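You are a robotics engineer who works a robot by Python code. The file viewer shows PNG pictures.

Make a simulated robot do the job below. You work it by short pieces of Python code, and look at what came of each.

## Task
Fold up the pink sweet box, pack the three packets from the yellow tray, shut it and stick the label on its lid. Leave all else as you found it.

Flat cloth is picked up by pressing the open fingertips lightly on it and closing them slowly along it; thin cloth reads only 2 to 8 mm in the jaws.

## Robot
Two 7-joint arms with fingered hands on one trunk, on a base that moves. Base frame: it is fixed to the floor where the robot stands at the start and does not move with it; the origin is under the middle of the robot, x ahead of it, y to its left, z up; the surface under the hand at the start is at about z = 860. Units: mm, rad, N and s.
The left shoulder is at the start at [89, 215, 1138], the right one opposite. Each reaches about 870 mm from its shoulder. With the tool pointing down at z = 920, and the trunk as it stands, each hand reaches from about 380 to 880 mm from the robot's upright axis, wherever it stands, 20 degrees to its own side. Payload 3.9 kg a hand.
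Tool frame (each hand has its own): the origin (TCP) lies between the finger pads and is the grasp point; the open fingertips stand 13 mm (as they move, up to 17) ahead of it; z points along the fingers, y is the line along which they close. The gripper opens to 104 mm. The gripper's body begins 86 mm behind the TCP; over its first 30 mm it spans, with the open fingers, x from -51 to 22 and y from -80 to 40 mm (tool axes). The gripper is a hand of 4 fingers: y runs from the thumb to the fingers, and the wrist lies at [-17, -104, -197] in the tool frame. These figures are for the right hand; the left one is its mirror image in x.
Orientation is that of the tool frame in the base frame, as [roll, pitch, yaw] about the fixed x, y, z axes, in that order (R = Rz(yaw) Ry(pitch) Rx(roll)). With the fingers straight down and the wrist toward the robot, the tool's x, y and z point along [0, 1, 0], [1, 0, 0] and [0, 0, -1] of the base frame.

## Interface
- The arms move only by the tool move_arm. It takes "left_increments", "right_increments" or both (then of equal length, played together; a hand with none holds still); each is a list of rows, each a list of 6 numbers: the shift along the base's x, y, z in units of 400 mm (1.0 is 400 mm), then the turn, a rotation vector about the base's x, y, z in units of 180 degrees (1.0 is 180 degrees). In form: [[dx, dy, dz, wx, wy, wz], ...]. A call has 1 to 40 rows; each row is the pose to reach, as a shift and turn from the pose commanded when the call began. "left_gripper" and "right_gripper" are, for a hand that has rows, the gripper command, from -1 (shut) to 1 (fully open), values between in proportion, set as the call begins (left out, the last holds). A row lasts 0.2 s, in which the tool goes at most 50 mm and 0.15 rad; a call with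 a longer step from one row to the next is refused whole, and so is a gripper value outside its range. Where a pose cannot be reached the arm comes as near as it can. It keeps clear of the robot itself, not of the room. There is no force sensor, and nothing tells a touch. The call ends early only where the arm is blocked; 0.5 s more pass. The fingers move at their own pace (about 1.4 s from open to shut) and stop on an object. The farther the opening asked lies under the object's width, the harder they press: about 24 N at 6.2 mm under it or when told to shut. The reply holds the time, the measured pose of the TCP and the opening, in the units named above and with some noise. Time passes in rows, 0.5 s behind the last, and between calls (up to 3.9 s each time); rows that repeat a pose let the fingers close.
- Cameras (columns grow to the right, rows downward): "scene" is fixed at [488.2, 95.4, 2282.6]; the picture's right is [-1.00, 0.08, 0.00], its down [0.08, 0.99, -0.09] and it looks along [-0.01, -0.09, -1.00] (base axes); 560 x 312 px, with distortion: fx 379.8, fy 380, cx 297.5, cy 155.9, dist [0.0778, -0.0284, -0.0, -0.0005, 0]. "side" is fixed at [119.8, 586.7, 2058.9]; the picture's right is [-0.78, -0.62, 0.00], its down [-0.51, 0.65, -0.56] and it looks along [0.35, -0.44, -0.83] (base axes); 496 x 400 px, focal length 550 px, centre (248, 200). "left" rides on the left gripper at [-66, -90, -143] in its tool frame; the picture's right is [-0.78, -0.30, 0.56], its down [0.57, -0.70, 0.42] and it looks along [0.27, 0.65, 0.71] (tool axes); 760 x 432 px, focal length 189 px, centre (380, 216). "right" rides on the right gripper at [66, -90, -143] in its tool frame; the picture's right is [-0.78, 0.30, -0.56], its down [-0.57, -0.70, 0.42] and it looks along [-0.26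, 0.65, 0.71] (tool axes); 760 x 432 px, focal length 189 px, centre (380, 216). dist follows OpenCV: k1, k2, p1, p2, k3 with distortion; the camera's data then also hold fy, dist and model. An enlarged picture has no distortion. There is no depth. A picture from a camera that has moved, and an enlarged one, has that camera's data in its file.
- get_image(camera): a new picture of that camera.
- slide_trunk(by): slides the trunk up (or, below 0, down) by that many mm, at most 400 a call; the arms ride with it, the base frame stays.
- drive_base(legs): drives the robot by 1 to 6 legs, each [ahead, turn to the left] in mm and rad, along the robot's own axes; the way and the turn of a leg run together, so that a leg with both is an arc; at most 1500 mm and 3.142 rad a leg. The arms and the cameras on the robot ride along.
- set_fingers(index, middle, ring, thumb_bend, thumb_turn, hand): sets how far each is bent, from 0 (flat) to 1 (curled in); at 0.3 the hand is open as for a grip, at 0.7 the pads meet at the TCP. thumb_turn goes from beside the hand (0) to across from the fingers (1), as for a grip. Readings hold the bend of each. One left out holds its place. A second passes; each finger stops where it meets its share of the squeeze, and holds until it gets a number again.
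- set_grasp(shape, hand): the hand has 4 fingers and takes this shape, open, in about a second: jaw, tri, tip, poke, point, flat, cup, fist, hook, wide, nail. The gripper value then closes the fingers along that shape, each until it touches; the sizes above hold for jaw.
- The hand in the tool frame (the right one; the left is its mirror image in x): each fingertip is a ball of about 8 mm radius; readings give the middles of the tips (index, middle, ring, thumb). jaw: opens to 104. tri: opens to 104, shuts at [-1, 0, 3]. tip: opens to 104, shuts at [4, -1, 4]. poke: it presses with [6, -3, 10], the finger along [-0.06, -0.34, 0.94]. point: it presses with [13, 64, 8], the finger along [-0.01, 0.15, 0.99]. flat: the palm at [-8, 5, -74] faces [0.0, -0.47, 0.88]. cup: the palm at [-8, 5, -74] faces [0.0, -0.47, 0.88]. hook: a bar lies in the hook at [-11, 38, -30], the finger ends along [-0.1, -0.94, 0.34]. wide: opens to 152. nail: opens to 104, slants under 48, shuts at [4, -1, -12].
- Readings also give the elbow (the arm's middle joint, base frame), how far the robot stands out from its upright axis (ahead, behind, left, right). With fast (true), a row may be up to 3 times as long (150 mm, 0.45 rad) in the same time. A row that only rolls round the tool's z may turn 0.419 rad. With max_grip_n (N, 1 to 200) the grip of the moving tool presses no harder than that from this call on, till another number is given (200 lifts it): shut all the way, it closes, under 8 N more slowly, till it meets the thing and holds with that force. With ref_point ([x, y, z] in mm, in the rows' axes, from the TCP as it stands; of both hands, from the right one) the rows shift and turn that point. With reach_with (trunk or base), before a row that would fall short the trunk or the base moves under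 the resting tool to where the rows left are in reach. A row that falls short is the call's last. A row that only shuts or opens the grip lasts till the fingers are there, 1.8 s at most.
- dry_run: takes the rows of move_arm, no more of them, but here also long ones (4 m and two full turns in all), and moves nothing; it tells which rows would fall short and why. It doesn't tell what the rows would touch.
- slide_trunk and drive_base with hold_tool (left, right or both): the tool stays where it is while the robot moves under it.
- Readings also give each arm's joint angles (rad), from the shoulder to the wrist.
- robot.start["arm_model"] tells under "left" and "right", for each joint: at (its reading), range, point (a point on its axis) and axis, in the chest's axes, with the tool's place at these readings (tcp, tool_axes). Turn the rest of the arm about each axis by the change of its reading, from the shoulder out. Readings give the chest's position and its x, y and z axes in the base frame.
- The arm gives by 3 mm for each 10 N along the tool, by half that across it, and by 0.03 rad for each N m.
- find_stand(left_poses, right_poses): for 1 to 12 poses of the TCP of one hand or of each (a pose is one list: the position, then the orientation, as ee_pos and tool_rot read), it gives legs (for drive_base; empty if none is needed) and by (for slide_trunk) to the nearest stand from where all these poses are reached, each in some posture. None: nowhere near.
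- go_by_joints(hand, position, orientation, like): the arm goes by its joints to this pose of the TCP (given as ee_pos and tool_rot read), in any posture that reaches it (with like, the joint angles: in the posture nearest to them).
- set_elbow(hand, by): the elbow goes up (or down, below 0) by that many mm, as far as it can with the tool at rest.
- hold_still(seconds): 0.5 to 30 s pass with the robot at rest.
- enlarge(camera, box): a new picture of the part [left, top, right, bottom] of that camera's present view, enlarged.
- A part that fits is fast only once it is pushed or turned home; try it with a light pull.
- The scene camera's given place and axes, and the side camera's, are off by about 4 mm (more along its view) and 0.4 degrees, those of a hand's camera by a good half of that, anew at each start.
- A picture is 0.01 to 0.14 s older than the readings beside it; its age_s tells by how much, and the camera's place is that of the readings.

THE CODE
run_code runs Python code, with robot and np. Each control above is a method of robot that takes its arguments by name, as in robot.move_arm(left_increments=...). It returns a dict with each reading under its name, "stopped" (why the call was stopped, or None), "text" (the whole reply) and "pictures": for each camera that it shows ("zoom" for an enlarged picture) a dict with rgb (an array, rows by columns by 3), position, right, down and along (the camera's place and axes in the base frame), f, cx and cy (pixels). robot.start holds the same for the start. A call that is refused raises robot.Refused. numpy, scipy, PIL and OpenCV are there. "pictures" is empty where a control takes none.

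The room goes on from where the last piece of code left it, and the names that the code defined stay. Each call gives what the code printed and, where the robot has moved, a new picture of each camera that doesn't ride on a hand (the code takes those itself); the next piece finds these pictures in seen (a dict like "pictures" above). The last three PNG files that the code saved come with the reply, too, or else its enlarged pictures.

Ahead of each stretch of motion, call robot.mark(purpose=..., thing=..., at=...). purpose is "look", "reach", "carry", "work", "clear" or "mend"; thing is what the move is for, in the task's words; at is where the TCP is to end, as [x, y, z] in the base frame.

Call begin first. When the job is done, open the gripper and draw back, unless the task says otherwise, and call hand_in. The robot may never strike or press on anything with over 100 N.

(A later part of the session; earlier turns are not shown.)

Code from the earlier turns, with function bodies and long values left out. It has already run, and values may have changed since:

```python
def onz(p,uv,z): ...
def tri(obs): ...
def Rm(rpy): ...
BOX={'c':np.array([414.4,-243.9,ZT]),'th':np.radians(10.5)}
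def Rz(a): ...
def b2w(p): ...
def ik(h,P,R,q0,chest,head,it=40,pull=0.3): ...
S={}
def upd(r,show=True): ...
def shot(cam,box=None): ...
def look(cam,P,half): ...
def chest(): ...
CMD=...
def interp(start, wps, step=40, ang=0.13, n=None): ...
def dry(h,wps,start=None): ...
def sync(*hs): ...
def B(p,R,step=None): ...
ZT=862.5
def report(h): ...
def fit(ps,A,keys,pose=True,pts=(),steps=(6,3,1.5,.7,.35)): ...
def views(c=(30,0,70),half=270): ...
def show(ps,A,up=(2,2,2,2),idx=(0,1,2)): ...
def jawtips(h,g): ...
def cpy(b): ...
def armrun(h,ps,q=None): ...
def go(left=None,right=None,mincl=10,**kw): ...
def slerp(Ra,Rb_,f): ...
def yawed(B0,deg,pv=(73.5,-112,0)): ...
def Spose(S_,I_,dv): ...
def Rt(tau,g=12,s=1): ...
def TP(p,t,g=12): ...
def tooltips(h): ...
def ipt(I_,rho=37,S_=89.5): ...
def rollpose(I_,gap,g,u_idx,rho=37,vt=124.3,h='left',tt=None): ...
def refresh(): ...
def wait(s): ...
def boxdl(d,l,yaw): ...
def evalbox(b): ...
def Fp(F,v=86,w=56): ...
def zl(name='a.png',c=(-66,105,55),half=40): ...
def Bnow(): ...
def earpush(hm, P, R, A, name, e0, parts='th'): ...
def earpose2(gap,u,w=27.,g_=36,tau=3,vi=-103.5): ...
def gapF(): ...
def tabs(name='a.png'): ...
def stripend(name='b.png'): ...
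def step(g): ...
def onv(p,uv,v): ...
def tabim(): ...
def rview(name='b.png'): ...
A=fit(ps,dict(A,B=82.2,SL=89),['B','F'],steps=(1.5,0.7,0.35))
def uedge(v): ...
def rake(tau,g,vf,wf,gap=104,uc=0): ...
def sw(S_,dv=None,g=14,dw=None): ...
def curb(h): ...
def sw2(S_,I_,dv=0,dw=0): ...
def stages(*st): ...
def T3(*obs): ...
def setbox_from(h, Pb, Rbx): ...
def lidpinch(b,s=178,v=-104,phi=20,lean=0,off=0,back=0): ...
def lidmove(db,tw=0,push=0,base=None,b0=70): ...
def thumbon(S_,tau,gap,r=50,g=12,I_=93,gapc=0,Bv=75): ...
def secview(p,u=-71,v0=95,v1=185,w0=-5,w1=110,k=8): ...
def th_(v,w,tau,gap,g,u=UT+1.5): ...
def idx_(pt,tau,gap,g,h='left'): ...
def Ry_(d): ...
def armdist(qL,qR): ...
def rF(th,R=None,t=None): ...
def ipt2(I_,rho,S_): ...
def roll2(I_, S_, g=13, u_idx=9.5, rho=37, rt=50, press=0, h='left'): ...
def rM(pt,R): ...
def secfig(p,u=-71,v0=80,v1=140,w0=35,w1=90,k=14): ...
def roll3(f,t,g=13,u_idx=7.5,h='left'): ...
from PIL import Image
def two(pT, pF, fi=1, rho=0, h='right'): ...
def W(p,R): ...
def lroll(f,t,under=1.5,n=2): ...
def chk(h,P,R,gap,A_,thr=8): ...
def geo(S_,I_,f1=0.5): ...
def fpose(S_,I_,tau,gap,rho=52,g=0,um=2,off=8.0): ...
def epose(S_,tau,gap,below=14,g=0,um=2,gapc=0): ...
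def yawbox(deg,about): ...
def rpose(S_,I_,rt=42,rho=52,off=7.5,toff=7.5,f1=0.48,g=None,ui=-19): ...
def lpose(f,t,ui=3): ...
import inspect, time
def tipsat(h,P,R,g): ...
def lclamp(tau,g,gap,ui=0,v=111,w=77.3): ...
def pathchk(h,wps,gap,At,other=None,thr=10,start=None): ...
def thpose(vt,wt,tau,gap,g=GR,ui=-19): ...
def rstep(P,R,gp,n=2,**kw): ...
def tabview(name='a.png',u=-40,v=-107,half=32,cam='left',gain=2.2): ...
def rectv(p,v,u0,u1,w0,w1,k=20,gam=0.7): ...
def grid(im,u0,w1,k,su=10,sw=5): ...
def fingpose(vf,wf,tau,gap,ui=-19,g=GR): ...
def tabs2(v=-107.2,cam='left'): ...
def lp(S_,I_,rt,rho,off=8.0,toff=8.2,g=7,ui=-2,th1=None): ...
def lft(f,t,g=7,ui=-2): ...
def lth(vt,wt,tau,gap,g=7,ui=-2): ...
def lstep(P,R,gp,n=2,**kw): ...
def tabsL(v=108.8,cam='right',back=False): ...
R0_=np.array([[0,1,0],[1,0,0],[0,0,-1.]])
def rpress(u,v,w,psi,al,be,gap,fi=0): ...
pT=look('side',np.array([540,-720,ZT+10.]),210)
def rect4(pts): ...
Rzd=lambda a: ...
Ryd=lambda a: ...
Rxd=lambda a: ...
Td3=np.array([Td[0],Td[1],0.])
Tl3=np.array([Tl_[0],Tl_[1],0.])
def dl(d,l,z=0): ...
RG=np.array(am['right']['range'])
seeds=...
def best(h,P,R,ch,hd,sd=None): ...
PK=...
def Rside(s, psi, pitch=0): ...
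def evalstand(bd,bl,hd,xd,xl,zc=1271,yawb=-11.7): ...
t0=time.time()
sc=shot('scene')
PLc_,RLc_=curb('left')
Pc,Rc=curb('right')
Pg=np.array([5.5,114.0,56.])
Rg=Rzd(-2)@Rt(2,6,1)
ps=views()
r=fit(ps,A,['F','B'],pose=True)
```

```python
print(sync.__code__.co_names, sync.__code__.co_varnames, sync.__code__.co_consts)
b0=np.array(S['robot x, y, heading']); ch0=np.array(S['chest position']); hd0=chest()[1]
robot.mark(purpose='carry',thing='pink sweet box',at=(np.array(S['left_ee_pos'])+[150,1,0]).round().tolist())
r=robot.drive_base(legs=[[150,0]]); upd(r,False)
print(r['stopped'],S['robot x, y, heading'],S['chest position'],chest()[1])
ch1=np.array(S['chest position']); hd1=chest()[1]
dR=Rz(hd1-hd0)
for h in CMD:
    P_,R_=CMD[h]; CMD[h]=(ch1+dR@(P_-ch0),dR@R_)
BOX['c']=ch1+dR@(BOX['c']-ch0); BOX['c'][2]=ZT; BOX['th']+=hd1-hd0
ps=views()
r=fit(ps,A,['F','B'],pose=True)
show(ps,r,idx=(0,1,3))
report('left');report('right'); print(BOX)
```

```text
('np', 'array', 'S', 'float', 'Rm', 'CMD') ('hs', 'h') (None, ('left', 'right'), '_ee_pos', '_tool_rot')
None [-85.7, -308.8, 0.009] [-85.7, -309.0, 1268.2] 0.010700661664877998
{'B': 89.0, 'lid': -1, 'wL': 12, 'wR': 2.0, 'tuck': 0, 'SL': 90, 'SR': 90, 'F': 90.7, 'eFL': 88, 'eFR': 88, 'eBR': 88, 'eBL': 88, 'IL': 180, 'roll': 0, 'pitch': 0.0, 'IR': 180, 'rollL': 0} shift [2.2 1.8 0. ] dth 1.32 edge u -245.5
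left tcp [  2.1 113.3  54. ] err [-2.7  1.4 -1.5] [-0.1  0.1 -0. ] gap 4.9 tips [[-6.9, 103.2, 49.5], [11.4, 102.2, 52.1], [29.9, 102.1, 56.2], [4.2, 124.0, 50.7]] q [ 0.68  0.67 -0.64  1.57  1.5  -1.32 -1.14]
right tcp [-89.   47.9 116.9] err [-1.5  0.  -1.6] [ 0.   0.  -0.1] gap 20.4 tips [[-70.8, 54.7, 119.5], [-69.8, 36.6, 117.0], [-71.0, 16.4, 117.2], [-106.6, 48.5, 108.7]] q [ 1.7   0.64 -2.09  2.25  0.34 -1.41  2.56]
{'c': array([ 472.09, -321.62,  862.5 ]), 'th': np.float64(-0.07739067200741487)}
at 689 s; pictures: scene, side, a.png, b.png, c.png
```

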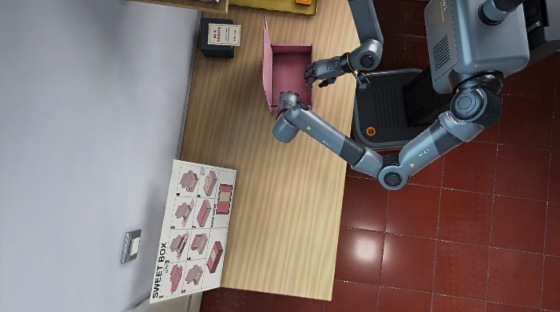

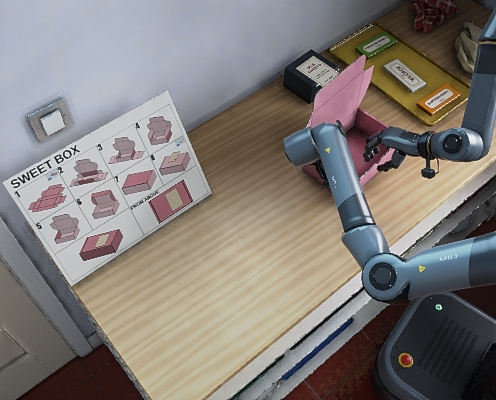

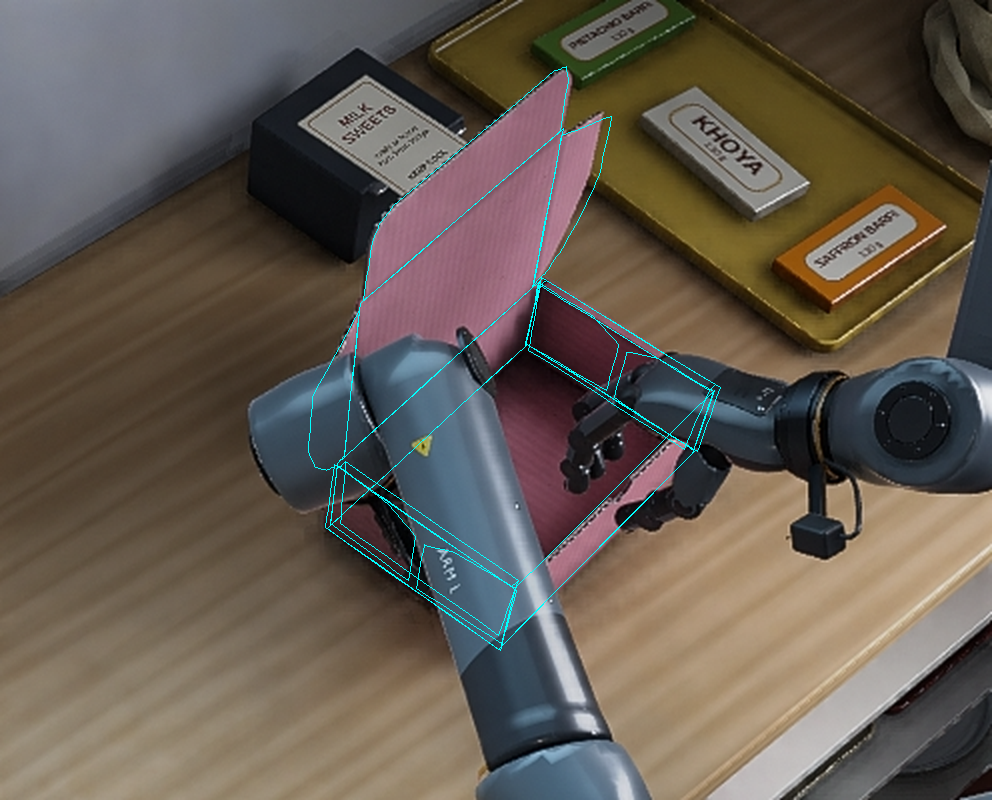

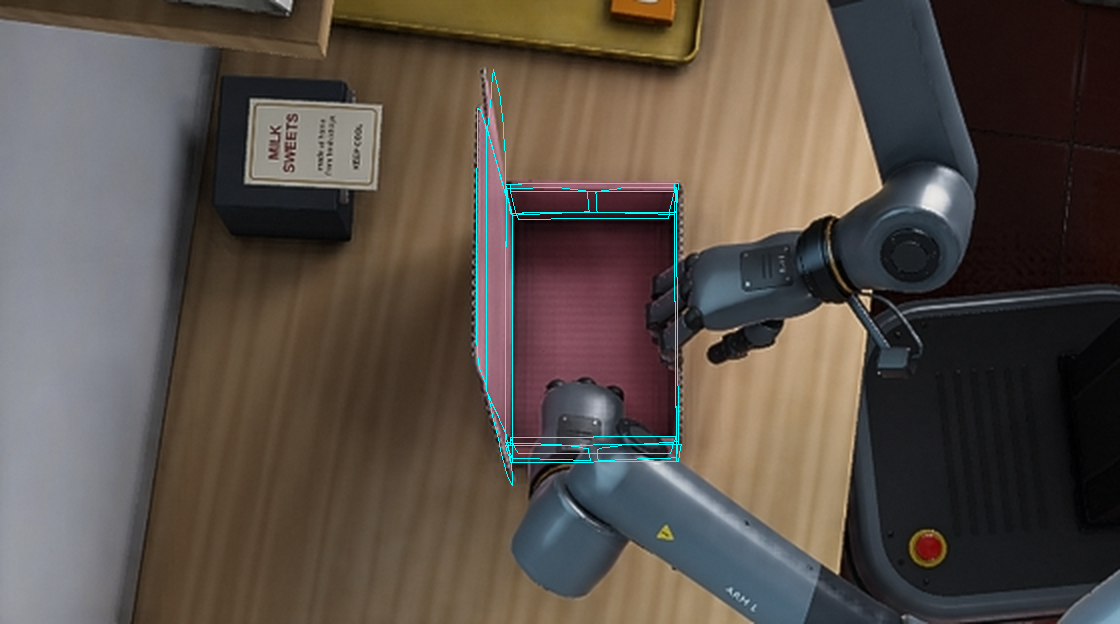

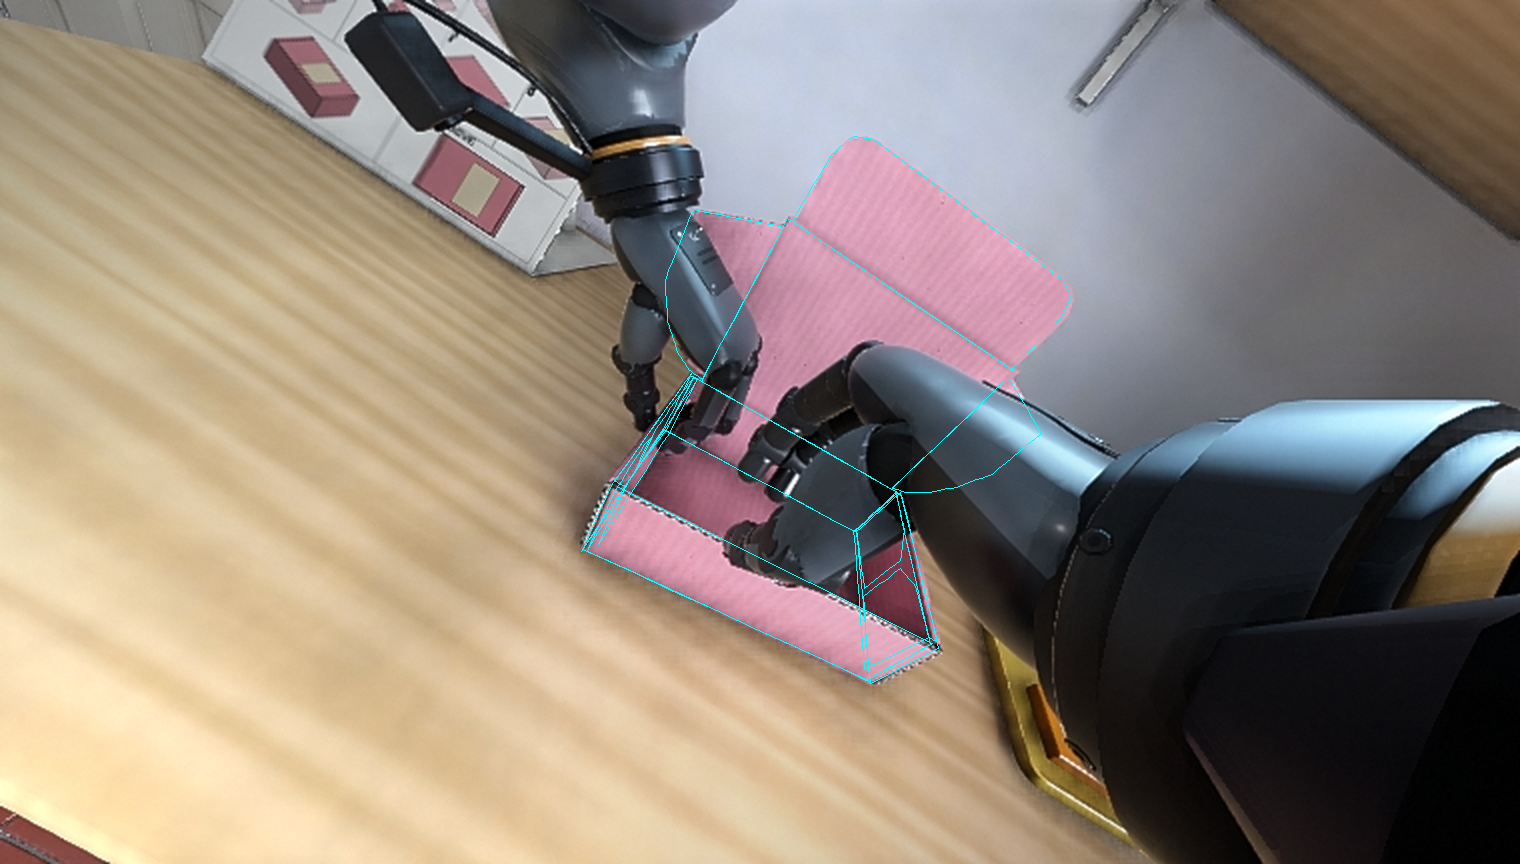

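```python
def Wp(P,R,step=None):   # waypoint given in the base frame
    x=(np.array(P,float),R)
    return x if step is None else x+(step,)
print(B(np.zeros(3),np.eye(3),5))
PLc_,RLc_=curb('left'); Pc,Rc=curb('right')
Po,ao=PK['orange']; Ro=Rzd(ao)@R0_
Rw0=CMD['right'][1]; Pw0=CMD['right'][0]
wR=[Wp(Pw0+[10,-120,20],slerp(Rw0,Ro,0.2),40),Wp(np.array([405,-540,ZT+130]),slerp(Rw0,Ro,0.7),40),Wp(Po+[0,0,85],Ro,35)]
o,q=armrun('right',interp(CMD['right'],wR)); print([(x[0],float(x[1])) for x in o],q.round(2))
print(dry('right',wR))
PLpark=np.array([-30,255,170.]); RLpark=Rside(1,60,20)
wL=[B(PLc_+[0,0,1],RLc_,0.5),B(PLc_+[-3,0,45],RLc_,25),B(np.array([-25,170,135.]),slerp(RLc_,RLpark,0.2),30),B(PLpark,RLpark,35)]
o,q=armrun('left',interp(CMD['left'],wL)); print([(x[0],float(x[1])) for x in o],q.round(2))
print(dry('left',wL))
```

```text
(array([ 472.09, -321.62,  862.5 ]), array([[ 1.  ,  0.08,  0.  ],
       [-0.08,  1.  ,  0.  ],
       [ 0.  ,  0.  ,  1.  ]]), 5)
[(199, 0.22), (204, 0.17), (210, 0.12), (217, 0.08), (222, 0.05), (227, 0.04), (232, 0.04), (236, 0.05), (233, 0.07), (229, 0.09), (226, 0.12), (222, 0.15)] [ 0.78  1.87 -1.43  2.36  0.43 -0.74  1.65]
every row is in reach
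right fingertips at the last pose, as now bent (base frame): [[404.0, -658.0, 958.0], [401.0, -676.0, 958.0], [395.0, -695.0, 962.0], [367.0, -656.0, 959.0]]
[(173, 0.7), (174, 0.71), (196, 0.7), (218, 0.68), (219, 0.73), (221, 0.77), (223, 0.77), (225, 0.73), (223, 0.7), (213, 0.68), (203, 0.66), (194, 0.64), (185, 0.61), (177, 0.58), (169, 0.54), (162, 0.5), (157, 0.47), (153, 0.43), (151, 0.39), (151, 0.36), (151, 0.34), (152, 0.31), (154, 0.3), (157, 0.28), (171, 0.27), (174, 0.26), (177, 0.26), (182, 0.26)] [-0.3  -0.02 -0.14  2.25 -0.14 -0.75  1.62]
every row is in reach
left fingertips at the last pose, as now bent (base frame): [[471.0, -56.0, 1037.0], [464.0, -56.0, 1019.0], [455.0, -56.0, 1002.0], [456.0, -74.0, 1033.0]]
at 689 s; pictures: scene, side
```

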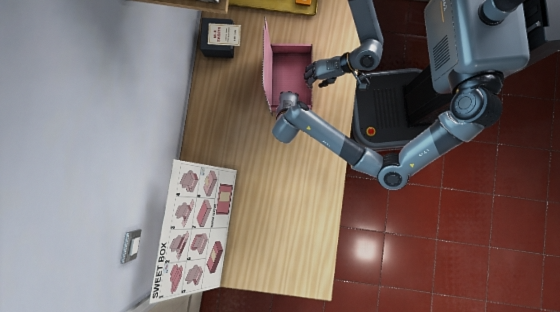

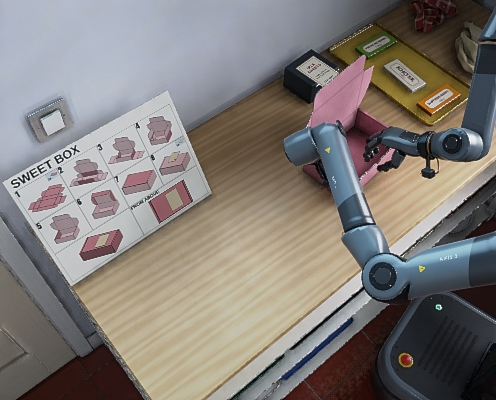

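```python
xd,xl=BOX['c']@Td3,BOX['c']@Tl3
ch=np.array(S['chest position']); bd,bl=ch@Td3,ch@Tl3
for zc in (1268,1320,1360):
    print(zc,evalstand(bd,bl,0.6,xd,xl,zc,yawb=-4.4))
for x1 in (420,450):
  for zz in (110,135):
    wR=[Wp([x1,-370,ZT+zz],slerp(Rw0,Ro,0.3),40),Wp(np.array([x1,-530,ZT+zz-10]),slerp(Rw0,Ro,0.8),40),Wp(Po+[0,0,70],Ro,35)]
    o,q=armrun('right',interp(CMD['right'],wR)); print(x1,zz,[float(x[1]) for x in o])
```

```text
1268 {'green': 0.82, 'white': 0.8, 'orange': 0.4, 'A': 1.01, 'B': 0.96, 'C': 0.63, 'Cup': 0.47, 'w0l': 0.42, 'w1l': 0.36, 'w0r': 0.38, 'w1r': 0.36, 'lab': 0.99, 'labp': 0.66}
1320 {'green': 0.52, 'white': 0.59, 'orange': 0.52, 'A': 0.98, 'B': 0.97, 'C': 0.68, 'Cup': 0.55, 'w0l': 0.36, 'w1l': 0.29, 'w0r': 0.32, 'w1r': 0.34, 'lab': 0.91, 'labp': 0.67}
1360 {'green': np.float64(-0.28), 'white': 0.3, 'orange': 0.64, 'A': 0.9, 'B': 0.98, 'C': 0.7, 'Cup': 0.63, 'w0l': 0.3, 'w1l': 0.22, 'w0r': 0.27, 'w1r': 0.44, 'lab': 0.75, 'labp': 0.68}
420 110 [0.24, 0.23, 0.22, 0.19, 0.17, 0.16, 0.15, 0.16, 0.15, 0.15, 0.16, 0.19]
420 135 [0.23, 0.19, 0.17, 0.14, 0.12, 0.11, 0.11, 0.11, 0.11, 0.12, 0.13, 0.16, 0.19]
450 110 [0.27, 0.28, 0.29, 0.31, 0.28, 0.26, 0.25, 0.25, 0.25, 0.22, 0.2, 0.19, 0.18, 0.19]
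450 135 [0.26, 0.25, 0.25, 0.26, 0.23, 0.21, 0.2, 0.2, 0.21, 0.19, 0.17, 0.17, 0.17, 0.19]
at 689 s; pictures: none, as the robot has not moved
```

```python
robot.mark(purpose='clear',thing='pink sweet box',at=b2w(PLpark).round().tolist())
go(left=[B(PLc_+[0,0,1],RLc_,0.5)],lg=34,max_grip_n=200)
wL=[B(PLc_+[-3,0,48],RLc_,25),B(np.array([-25,170,140.]),slerp(RLc_,RLpark,0.2),30),B(PLpark,RLpark,35)]
wR=[Wp([448,-370,ZT+112],slerp(Rw0,Ro,0.3),30),Wp(np.array([450,-530,ZT+102]),slerp(Rw0,Ro,0.8),30),Wp(Po+[0,0,70],Ro,25)]
robot.mark(purpose='reach',thing='orange packet',at=Po.round().tolist())
go(left=wL,right=wR,rg=82)
pR=look('right',Po+[0,0,5],110)
Image.fromarray(pR['rgb']).resize((1520,864),Image.BICUBIC).save('a.png')
pR0=shot('right'); Image.fromarray(pR0['rgb']).resize((1520,864),Image.BICUBIC).save('b.png')
print(S['right_ee_pos'],CMD['right'][0])
```

```text
left arm over table 173 margin 0.7
t 691.0 rows 2
left tcp [  2.7 113.3  55.2] err [-2.1  1.4 -1.3] [-0.1  0.1 -0.1] gap 33.8 tips [[-8.3, 89.0, 52.0], [11.9, 88.5, 53.8], [30.9, 85.1, 58.9], [6.2, 138.9, 51.0]] q [ 0.68  0.67 -0.64  1.57  1.5  -1.32 -1.14]
left arm over table 154 margin 0.26
right arm over table 194 margin 0.18
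t 696.8 rows 26
left tcp [-31.2 256.1 169.2] err [-1.2  1.1 -0.8] [-0.2 -0.2  0. ] gap 33.9 tips [[-13.7, 276.3, 171.9], [-19.0, 275.6, 153.1], [-29.6, 277.3, 135.3], [-40.8, 231.9, 172.5]] q [-0.3  -0.11 -0.11  2.26 -0.1  -0.75  1.5 ]
right tcp [ -60.5 -345.5   84.4] err [-1.9 -0.6 -2.6] [ 0.2  0.  -0.1] gap 83.2 tips [[-10.6, -343.3, 79.7], [-13.9, -364.3, 80.3], [-18.3, -387.5, 83.8], [-109.4, -337.8, 81.8]] q [ 1.46  1.83 -2.23  2.31  0.28 -0.69  1.78]
[384.5, -660.8, 946.7] [ 387.  -661.   949.5]
at 697 s; pictures: scene, side, a.png, b.png
```

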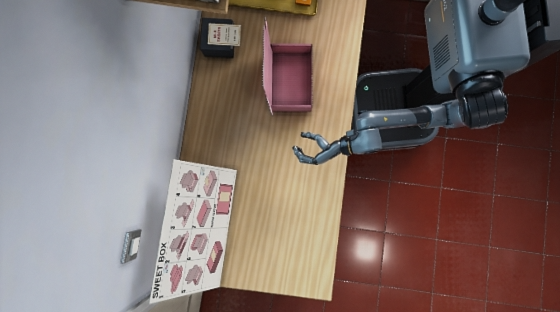

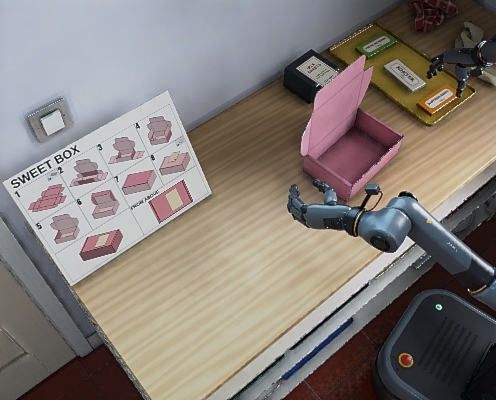

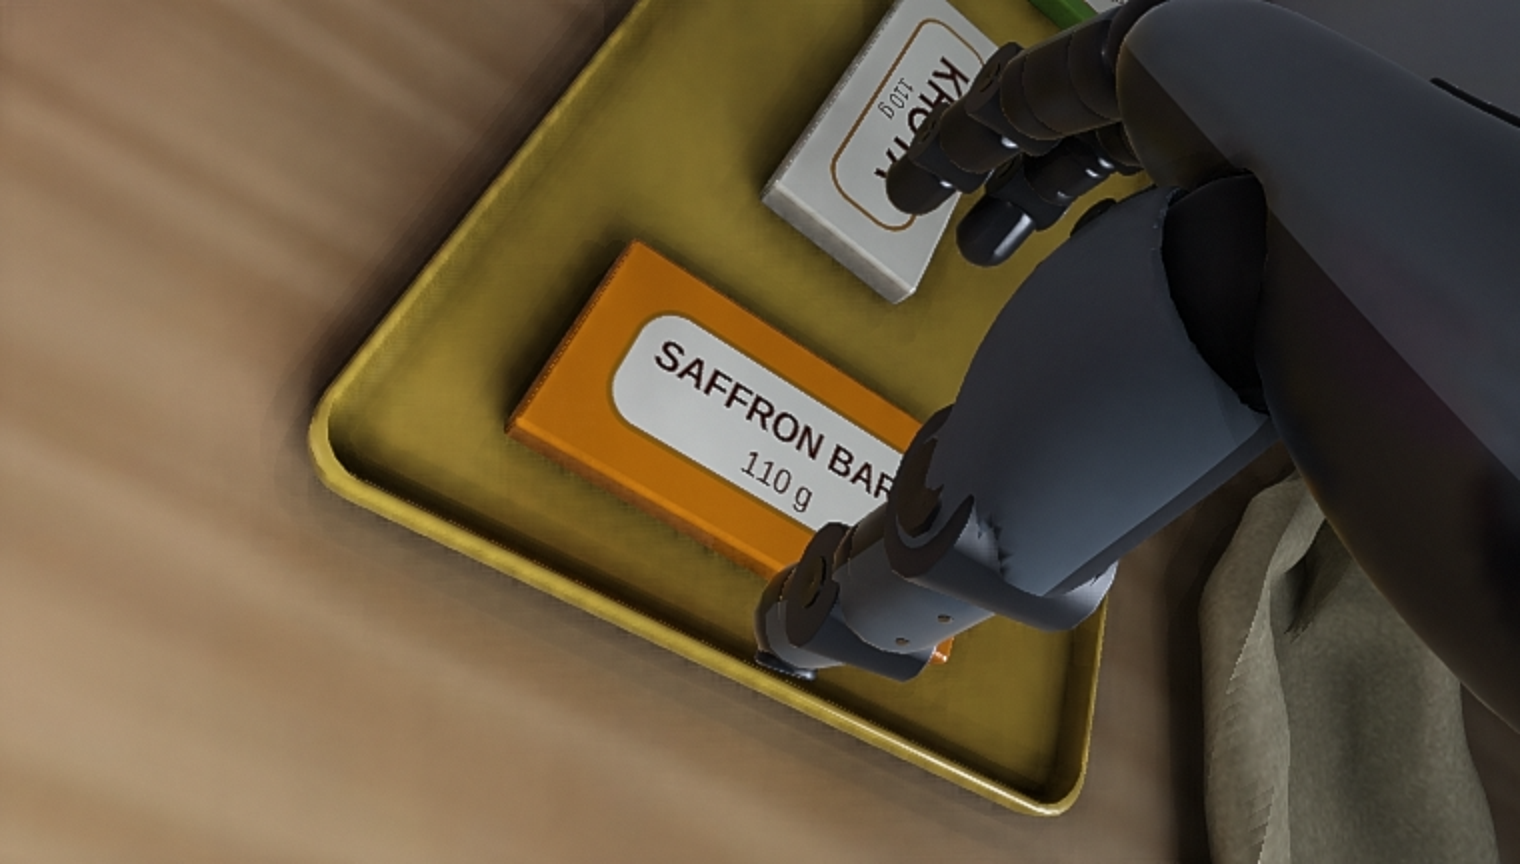

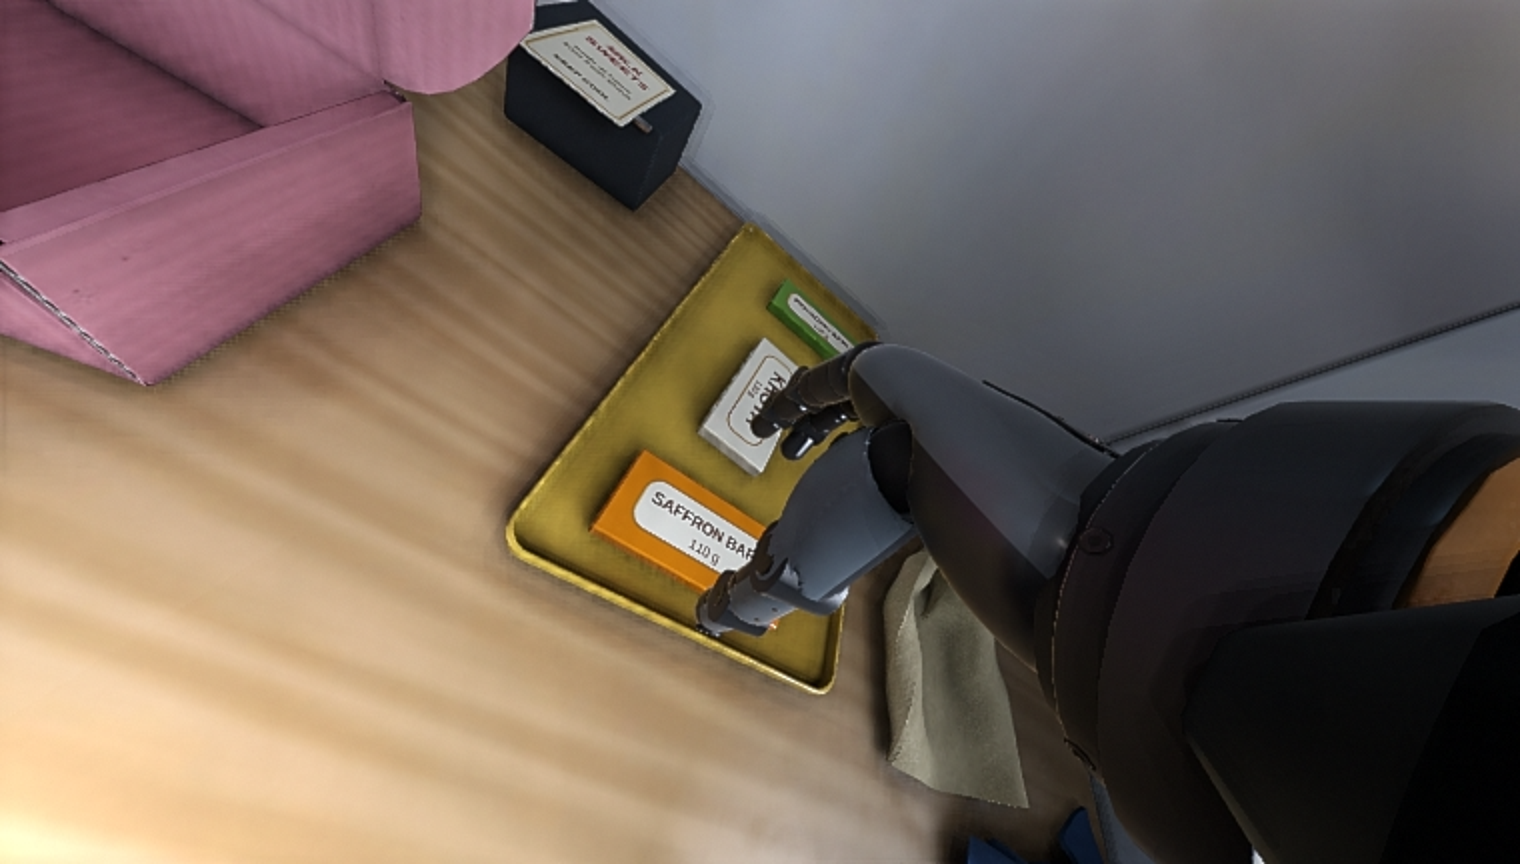

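```python
pT2=look('side',np.array([450,-670,ZT+15.]),130)
Image.fromarray(pT2['rgb']).resize((1488,1200),Image.BICUBIC).save('a.png')
for nm,a,b in [('o FL top',(513,422),(1010,1000)),('o FR top',(948,655),(1266,829)),('o FL bot',(507,436),(1003,1024))]:
    X,e=tri([(pR,np.array(a)/2),(pT,np.array(b)/3)]); print(nm,X.round(1),round(X[2]-ZT,1),e)
for nm,a,b in [('tray NL',(308,450),(998,1100)),('tray NR',(1070,812),(1400,800))]:
    X,e=tri([(pR,np.array(a)/2),(pT,np.array(b)/3)]); print(nm,X.round(1),round(X[2]-ZT,1),e)
```

```text
o FL top [ 376.4 -603.9  877.7] 15.2 [1.25 1.25]
o FR top [ 347.5 -729.9  875.5] 13.0 [0.09 0.09]
o FL bot [ 376.2 -605.3  865.5] 3.0 [0.93 0.93]
tray NL [ 360.8 -568.6  871.7] 9.2 [0.52 0.52]
tray NR [ 317.4 -774.2  873.5] 11.0 [1.38 1.38]
at 697 s; pictures: a.png
```

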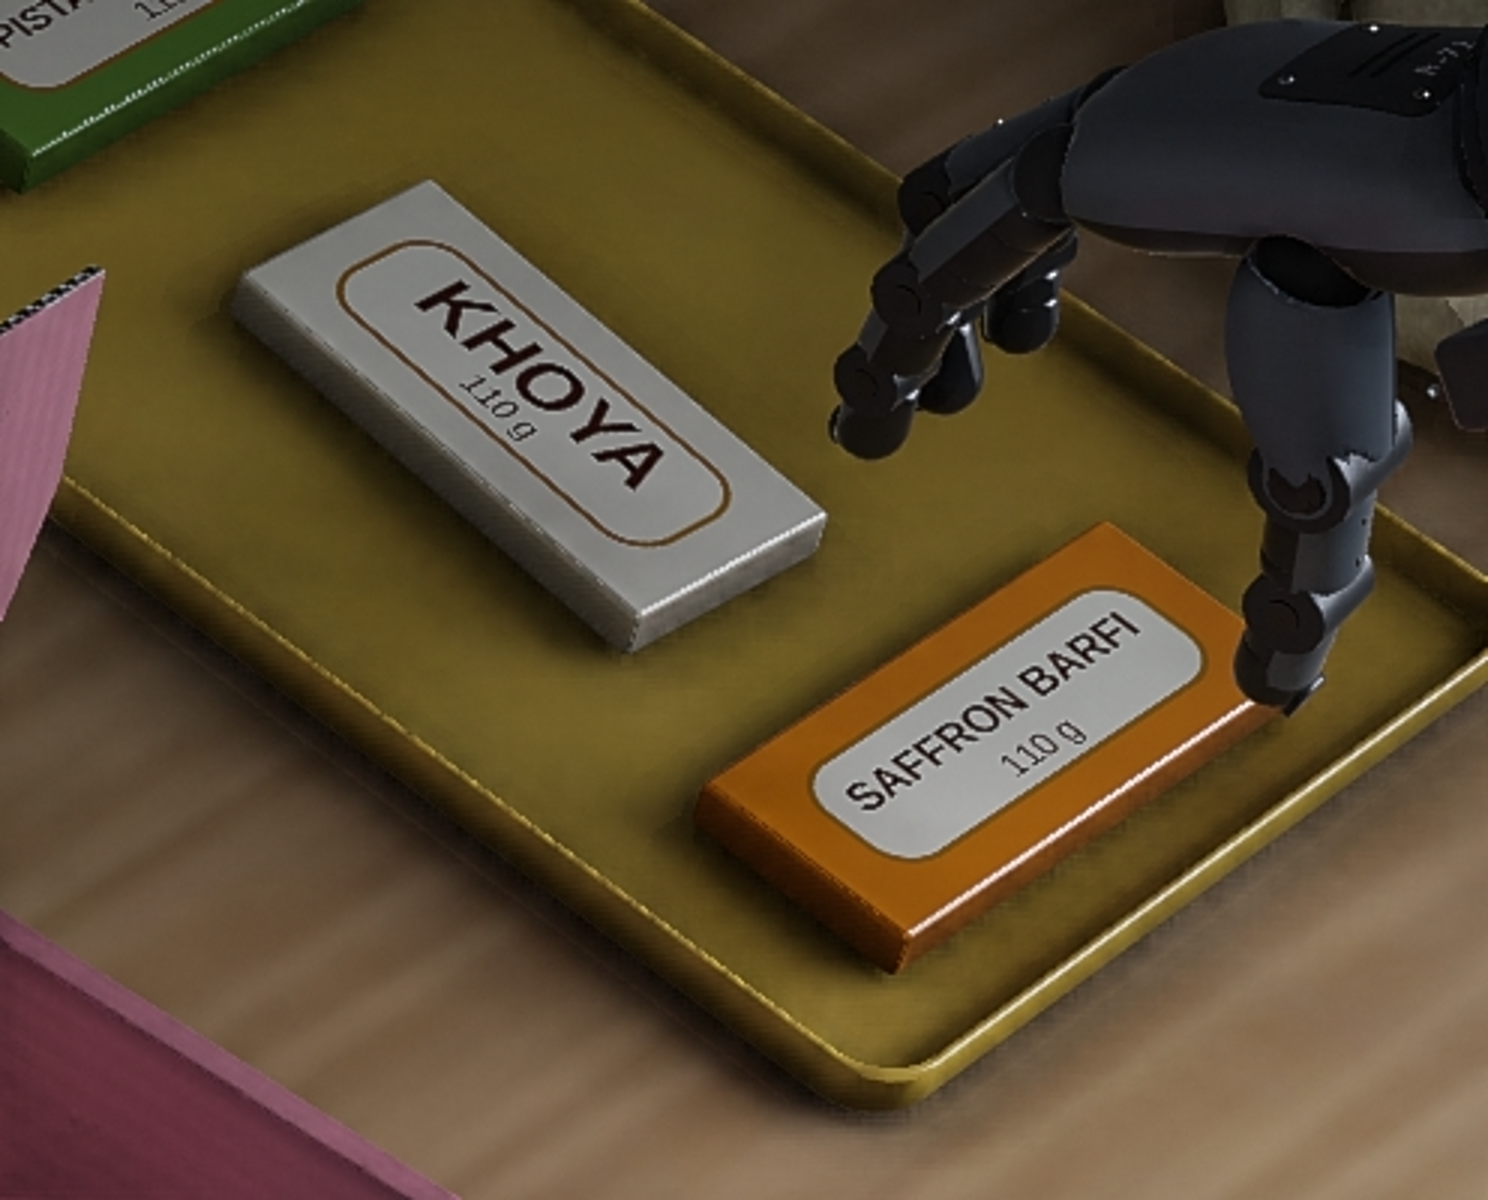

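```python
zt=ZT+15.5
o_=[onz(pR,np.array(uv)/2,zt) for uv in [(637,238),(512,424),(949,657)]]; o_.append(o_[0]+o_[2]-o_[1]); print('orange R',rect4(o_))
o2=[onz(pT2,np.array(uv)/3,zt) for uv in [(1106,518),(704,785),(907,937)]]; o2.append(o2[0]+o2[2]-o2[1]); print('orange side',rect4(o2))
w2=[onz(pT2,np.array(uv)/3,zt) for uv in [(241,273),(431,178),(829,514),(637,616)]]; print('white side',rect4(w2))
print('white R',[onz(pR,np.array(uv)/2,zt).round(1) for uv in [(772,180),(916,287)]], w2[3].round(1),w2[2].round(1))
g2=[onz(pT,np.array(uv)/3,zt) for uv in [(334,415),(592,274),(700,355),(443,501)]]; print('green side',rect4(g2))
for uv0,uv1 in [((637,616),(627,655)),((907,937),(895,975))]:
    for h_ in (11,13,15): print(h_,(onz(pT2,np.array(uv0)/3,ZT+3+h_)-onz(pT2,np.array(uv1)/3,ZT+3)).round(1))
A.update({'F':90,'B':89})
for u in (-3,0,3,6):
    print(u,chk('right',np.array([u,0,15.]),R0_,66,A,12))
print(np.round(jawtips('right',56),1),np.round(jawtips('right',76),1))
```

```text
orange R (array([ 388.5, -672.9,  878. ]), array([ 57.4, 127.9,  57.4, 127.9]), np.float64(77.5))
orange side (array([ 389.8, -671.8,  878. ]), array([129.6,  56. , 129.6,  56. ]), np.float64(76.6))
white side (array([ 520.2, -697.4,  878. ]), array([ 56.8, 128.5,  56.7, 128.6]), np.float64(-18.0))
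white R [array([ 465.8, -650.5,  878. ]), array([ 450.3, -705.8,  878. ])] [ 467.9 -650.6  878. ] [ 450.2 -704.4  878. ]
green side (array([ 658.5, -762.8,  878. ]), array([128.9,  55.4, 128.7,  56.2]), np.float64(-104.8))
11 [ 0.8 -0.3 11. ]
13 [ 0.2  1.8 13. ]
15 [-0.4  3.9 15. ]
11 [ 0.7 -0.2 11. ]
13 [ 0.3  1.8 13. ]
15 [-0.2  3.8 15. ]
-3 {'index3-base': 1.0, 'middle3-base': 0.9, 'ring3-base': 4.1, 'th3-base': 2.5, 'th1-F': 7.8, 'index3-table': 2.8, 'middle3-table': 2.7, 'ring3-table': 5.9, 'th3-table': 4.3}
0 {'index3-base': 1.0, 'middle3-base': 0.9, 'ring3-base': 4.1, 'th3-base': 2.5, 'th1-F': 10.8, 'index3-table': 2.8, 'middle3-table': 2.7, 'ring3-table': 5.9, 'th3-table': 4.3}
3 {'index3-base': 1.0, 'middle3-base': 0.9, 'ring3-base': 4.1, 'th3-base': 2.5, 'middle1-B': 11.9, 'index3-table': 2.8, 'middle3-table': 2.7, 'ring3-table': 5.9, 'th3-table': 4.3}
6 {'index3-base': 1.0, 'middle3-base': 0.9, 'ring3-base': 4.1, 'th3-base': 2.5, 'index1-B': 11.0, 'index2-B': 11.6, 'middle1-B': 8.9, 'middle2-B': 10.4, 'ring1-B': 9.1, 'ring2-B': 10.2, 'middle1-lid': 11.9, 'index3-table': 2.8, 'middle3-table': 2.7, 'ring3-table': 5.9, 'th3-table': 4.3}
[[  9.9  35.9   4.7]
 [-10.6  35.5   4.7]
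 [-32.7  35.9   1.4]
 [  0.  -36.5   2.5]] [[ 10.8  45.7   4.2]
 [-10.7  45.7   4.5]
 [-33.7  45.9   1.2]
 [  0.  -46.3   2. ]]
at 697 s; pictures: none, as the robot has not moved
```

```python
Pk=np.array([389.0,-672.5,0]); ak=-12.9; Rk=Rzd(ak)
def loc(X): return (Rk.T@(X-Pk-[0,0,ZT])).round(1)
for z in (9,11,13):
    print(z,[loc(onz(pR,np.array(uv)/2,ZT+z)) for uv in [(400,503),(600,596),(900,733),(400,520),(600,611),(900,750)]])
print([loc(x) for x in o_])
for uv in [(1100,945),(1300,797),(1100,962),(1300,810),(1100,985)]:
    print(uv,loc(onz(pT2,np.array(uv)/3,ZT+11)))
for nm,a,b in [('rim corner',(318,452),(880,1075)),('thumb',(790,640),(1278,672)),('index',(918,185),(873,422))]:
    X,e=tri([(pR,np.array(a)/2),(pT2,np.array(b)/3)]); print(nm,loc(X),e)
Rm_=Rm(S['right_tool_rot']); print([loc(np.array(S['right_ee_pos'])+Rm_@np.array(t)) for t in S['right_fingertips']])
```

```text
9 [array([-52.4,  73.9,   9. ]), array([-51.3,  26.5,   9. ]), array([-48.8, -59.3,   9. ]), array([-55.2,  72. ,   9. ]), array([-54. ,  24.9,   9. ]), array([-52.2, -60.6,   9. ])]
11 [array([-52.8,  74. ,  11. ]), array([-51.7,  26.9,  11. ]), array([-49.2, -58.1,  11. ]), array([-55.6,  72. ,  11. ]), array([-54.4,  25.4,  11. ]), array([-52.6, -59.4,  11. ])]
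13 [array([-53.2,  74. ,  13. ]), array([-52.1,  27.4,  13. ]), array([-49.6, -56.8,  13. ]), array([-56. ,  72.1,  13. ]), array([-54.8,  25.9,  13. ]), array([-53. , -58.1,  13. ])]
[array([27.9, 63. , 15.5]), array([-29.5,  63.9,  15.5]), array([-28.7, -64. ,  15.5]), array([ 28.7, -64.9,  15.5])]
(1100, 945) [-51.7  31.3  11. ]
(1300, 797) [-50.5 -35.4  11. ]
(1100, 962) [-54.8  35.1  11. ]
(1300, 810) [-53.  -32.4  11. ]
(1100, 985) [-59.1  40.2  11. ]
rim corner [-48.4  93.6   8.9] [2.27 2.27]
thumb [-57.3  11.7  81.7] [2.48 2.48]
index [46.3 17.6 77.7] [0.53 0.53]
[array([42. , 20. , 79.5]), array([41.9, -1.3, 80.1]), array([ 40.9, -24.9,  83.6]), array([-56.5,  10.8,  81.6])]
at 697 s; pictures: none, as the robot has not moved
```

```python
Rg_=Rk@Ryd(-2)@R0_
Pg_=Pk+Rk@[2.3,0,0]+[0,0,ZT+14.5]
eR=np.array([-2.3,0.2,-2.3])
robot.mark(purpose='reach',thing='orange packet',at=Pg_.round().tolist())
go(right=[Wp(Pg_-eR+[0,0,35],Rg_,14),Wp(Pg_-eR+[0,0,14],Rg_,8)],rg=68)
Rm_=Rm(S['right_tool_rot']); print(loc(np.array(S['right_ee_pos'])),[loc(np.array(S['right_ee_pos'])+Rm_@np.array(t)) for t in S['right_fingertips']])
pR=look('right',Pg_+Rk@[-20,0,0],60)
Image.fromarray(pR['rgb']).resize((1520,864),Image.BICUBIC).save('a.png')
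pT2=look('side',Pg_,80)
Image.fromarray(pT2['rgb']).resize((992,800),Image.BICUBIC).save('b.png')
```

```text
right arm over table 147 margin 0.23
t 698.5 rows 6
right tcp [ -54.3 -356.6   28.3] err [-3.2  0.  -2.5] [ 0.1 -0.  -0.2] gap 68.7 tips [[-12.6, -352.0, 25.7], [-14.7, -374.1, 25.9], [-18.2, -395.7, 28.6], [-96.5, -350.1, 23.9]] q [ 1.29  1.69 -2.2   2.13 -0.01 -0.62  2.05]
[-0.  -0.3 27.5] [array([40.5, 10.3, 24.9]), array([ 41.7, -11.8,  25.1]), array([ 41.5, -33.7,  27.7]), array([-42.7,  -0.2,  23.1])]
at 698 s; pictures: scene, side, a.png, b.png
```

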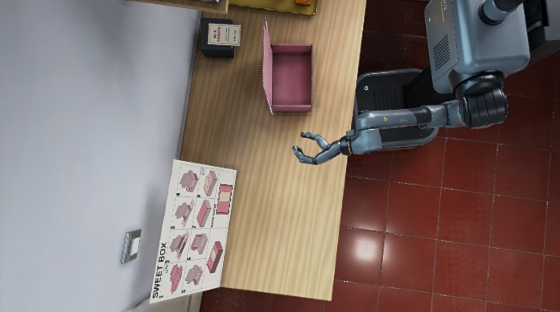

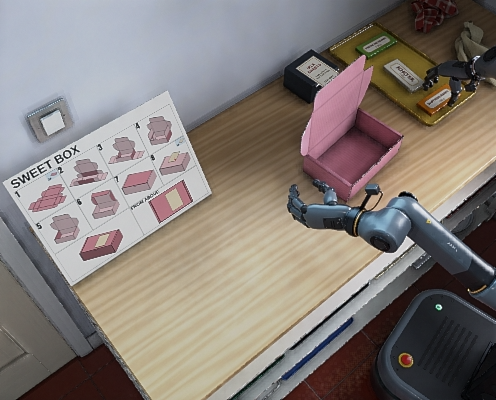

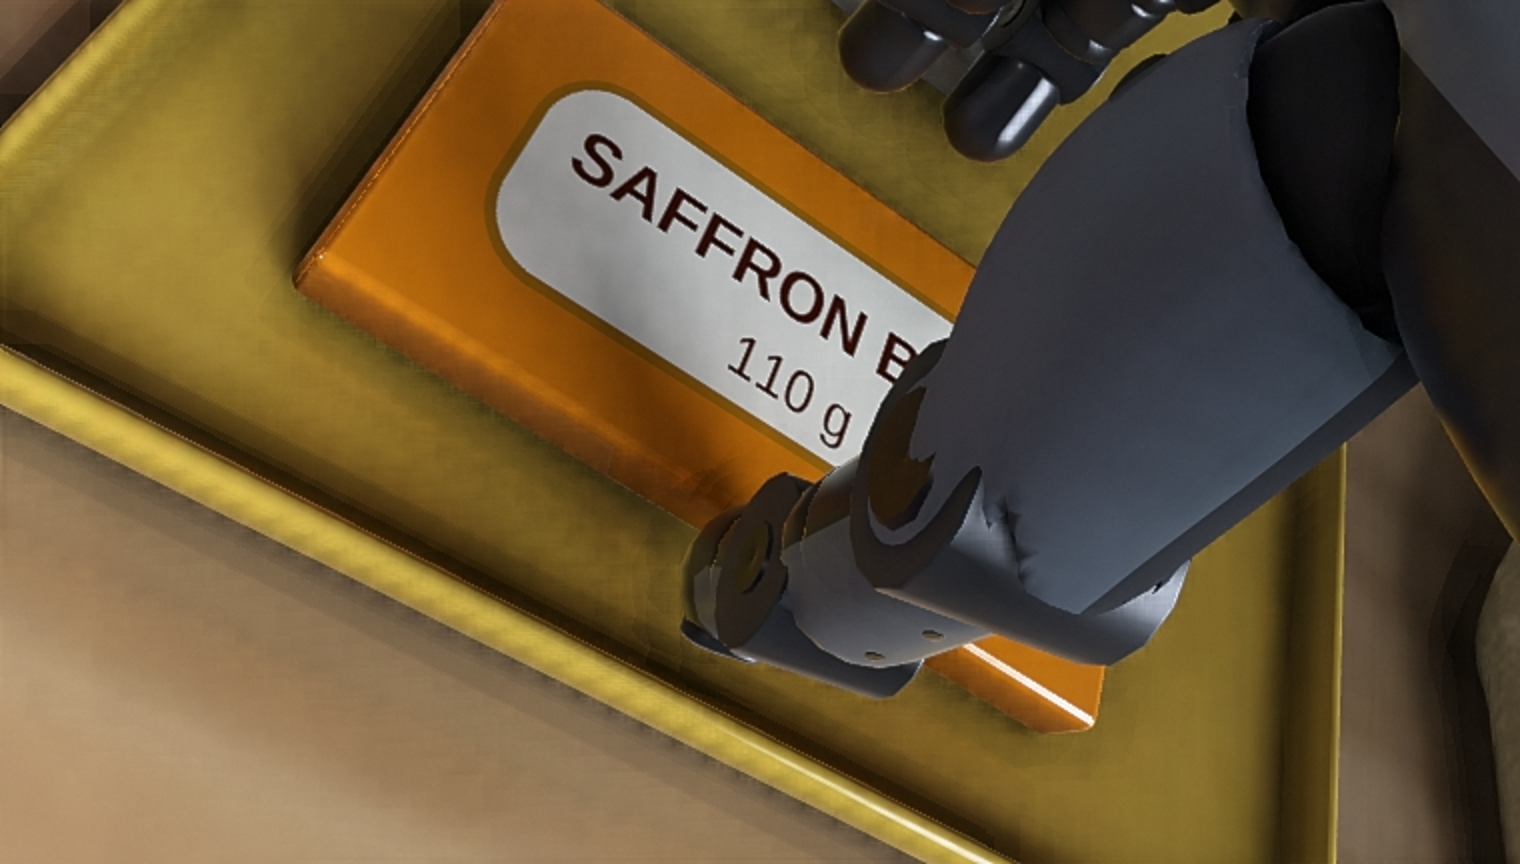

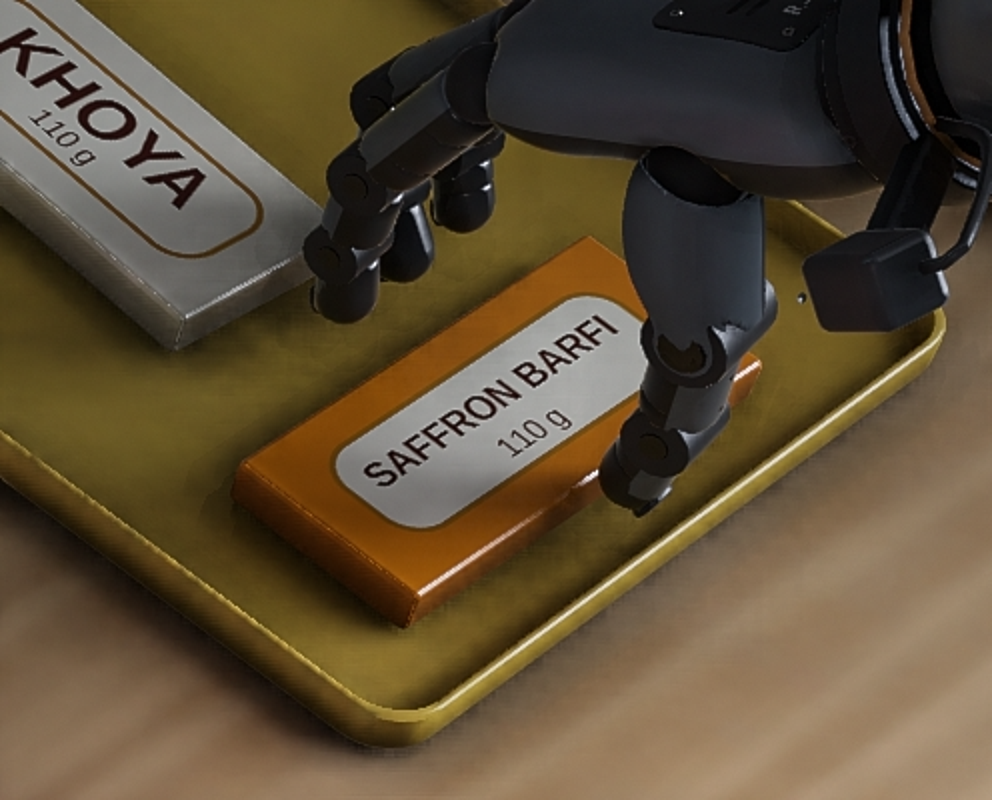

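```python
Pc=CMD['right'][0]
Pd=Pc+Rk@[2.0,0,0]+[0,0,-13.3]
go(right=[Wp(Pd,Rg_,5)])
Rm_=Rm(S['right_tool_rot']); print(loc(np.array(S['right_ee_pos'])),[loc(np.array(S['right_ee_pos'])+Rm_@np.array(t)) for t in S['right_fingertips']])
go(right=[Wp(Pd+Rk@[-1,0,0],Rg_)],lg=None,rg=0,max_grip_n=10,hold=1)
Rm_=Rm(S['right_tool_rot']); print(loc(np.array(S['right_ee_pos'])),[loc(np.array(S['right_ee_pos'])+Rm_@np.array(t)) for t in S['right_fingertips']])
robot.mark(purpose='carry',thing='orange packet',at=b2w((1,0,15)).round().tolist())
go(right=[Wp(Pd+[1,0,10],Rg_,6),Wp(Pd+[12,8,55],Rg_,20)])
pR=look('right',np.array(S['right_ee_pos']),75)
Image.fromarray(pR['rgb']).resize((1520,864),Image.BICUBIC).save('a.png')
pT2=look('side',np.array(S['right_ee_pos']),100)
Image.fromarray(pT2['rgb']).resize((992,800),Image.BICUBIC).save('b.png')
```

```text
right arm over table 135 margin 0.38
t 699.5 rows 3
right tcp [ -50.3 -357.8   16.1] err [-1.1 -0.9 -1.4] [ 0.1 -0.  -0.2] gap 69.1 tips [[-8.6, -353.2, 13.5], [-10.6, -375.3, 13.7], [-14.1, -396.9, 16.4], [-92.5, -351.4, 11.7]] q [ 1.26  1.65 -2.19  2.09 -0.04 -0.61  2.1 ]
[ 4.4 -0.4 15.4] [array([45. , 10.2, 12.8]), array([ 46.2, -11.9,  13. ]), array([ 45.9, -33.8,  15.6]), array([-38.3,  -0.3,  11. ])]
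right arm over table 136 margin 0.41
t 700.4 rows 2
right tcp [ -51.5 -357.6   16.3] err [-1.3 -0.8 -1.2] [ 0.1 -0.  -0.2] gap 56.6 tips [[-18.7, -352.6, 13.5], [-21.1, -372.9, 13.5], [-24.3, -393.9, 16.2], [-91.3, -351.5, 12.5]] q [ 1.25  1.66 -2.19  2.09 -0.04 -0.61  2.1 ]
[ 4.5 -0.3 16.2] [array([36.1,  9.4, 13.4]), array([ 36.8, -11. ,  13.4]), array([ 36.7, -32.2,  16.1]), array([-35.8,  -0.2,  12.4])]
right arm over table 141 margin 0.28
t 701.8 rows 5
right tcp [ -39.3 -348.1   72.2] err [-1.5 -0.1 -0.3] [ 0.2 -0.1 -0.3] gap 51.9 tips [[-6.1, -343.2, 69.6], [-8.9, -363.5, 69.4], [-13.7, -385.1, 72.9], [-76.6, -341.8, 68.1]] q [ 1.38  1.76 -2.17  2.22  0.2  -0.65  1.86]
at 702 s; pictures: scene, side, a.png, b.png
```

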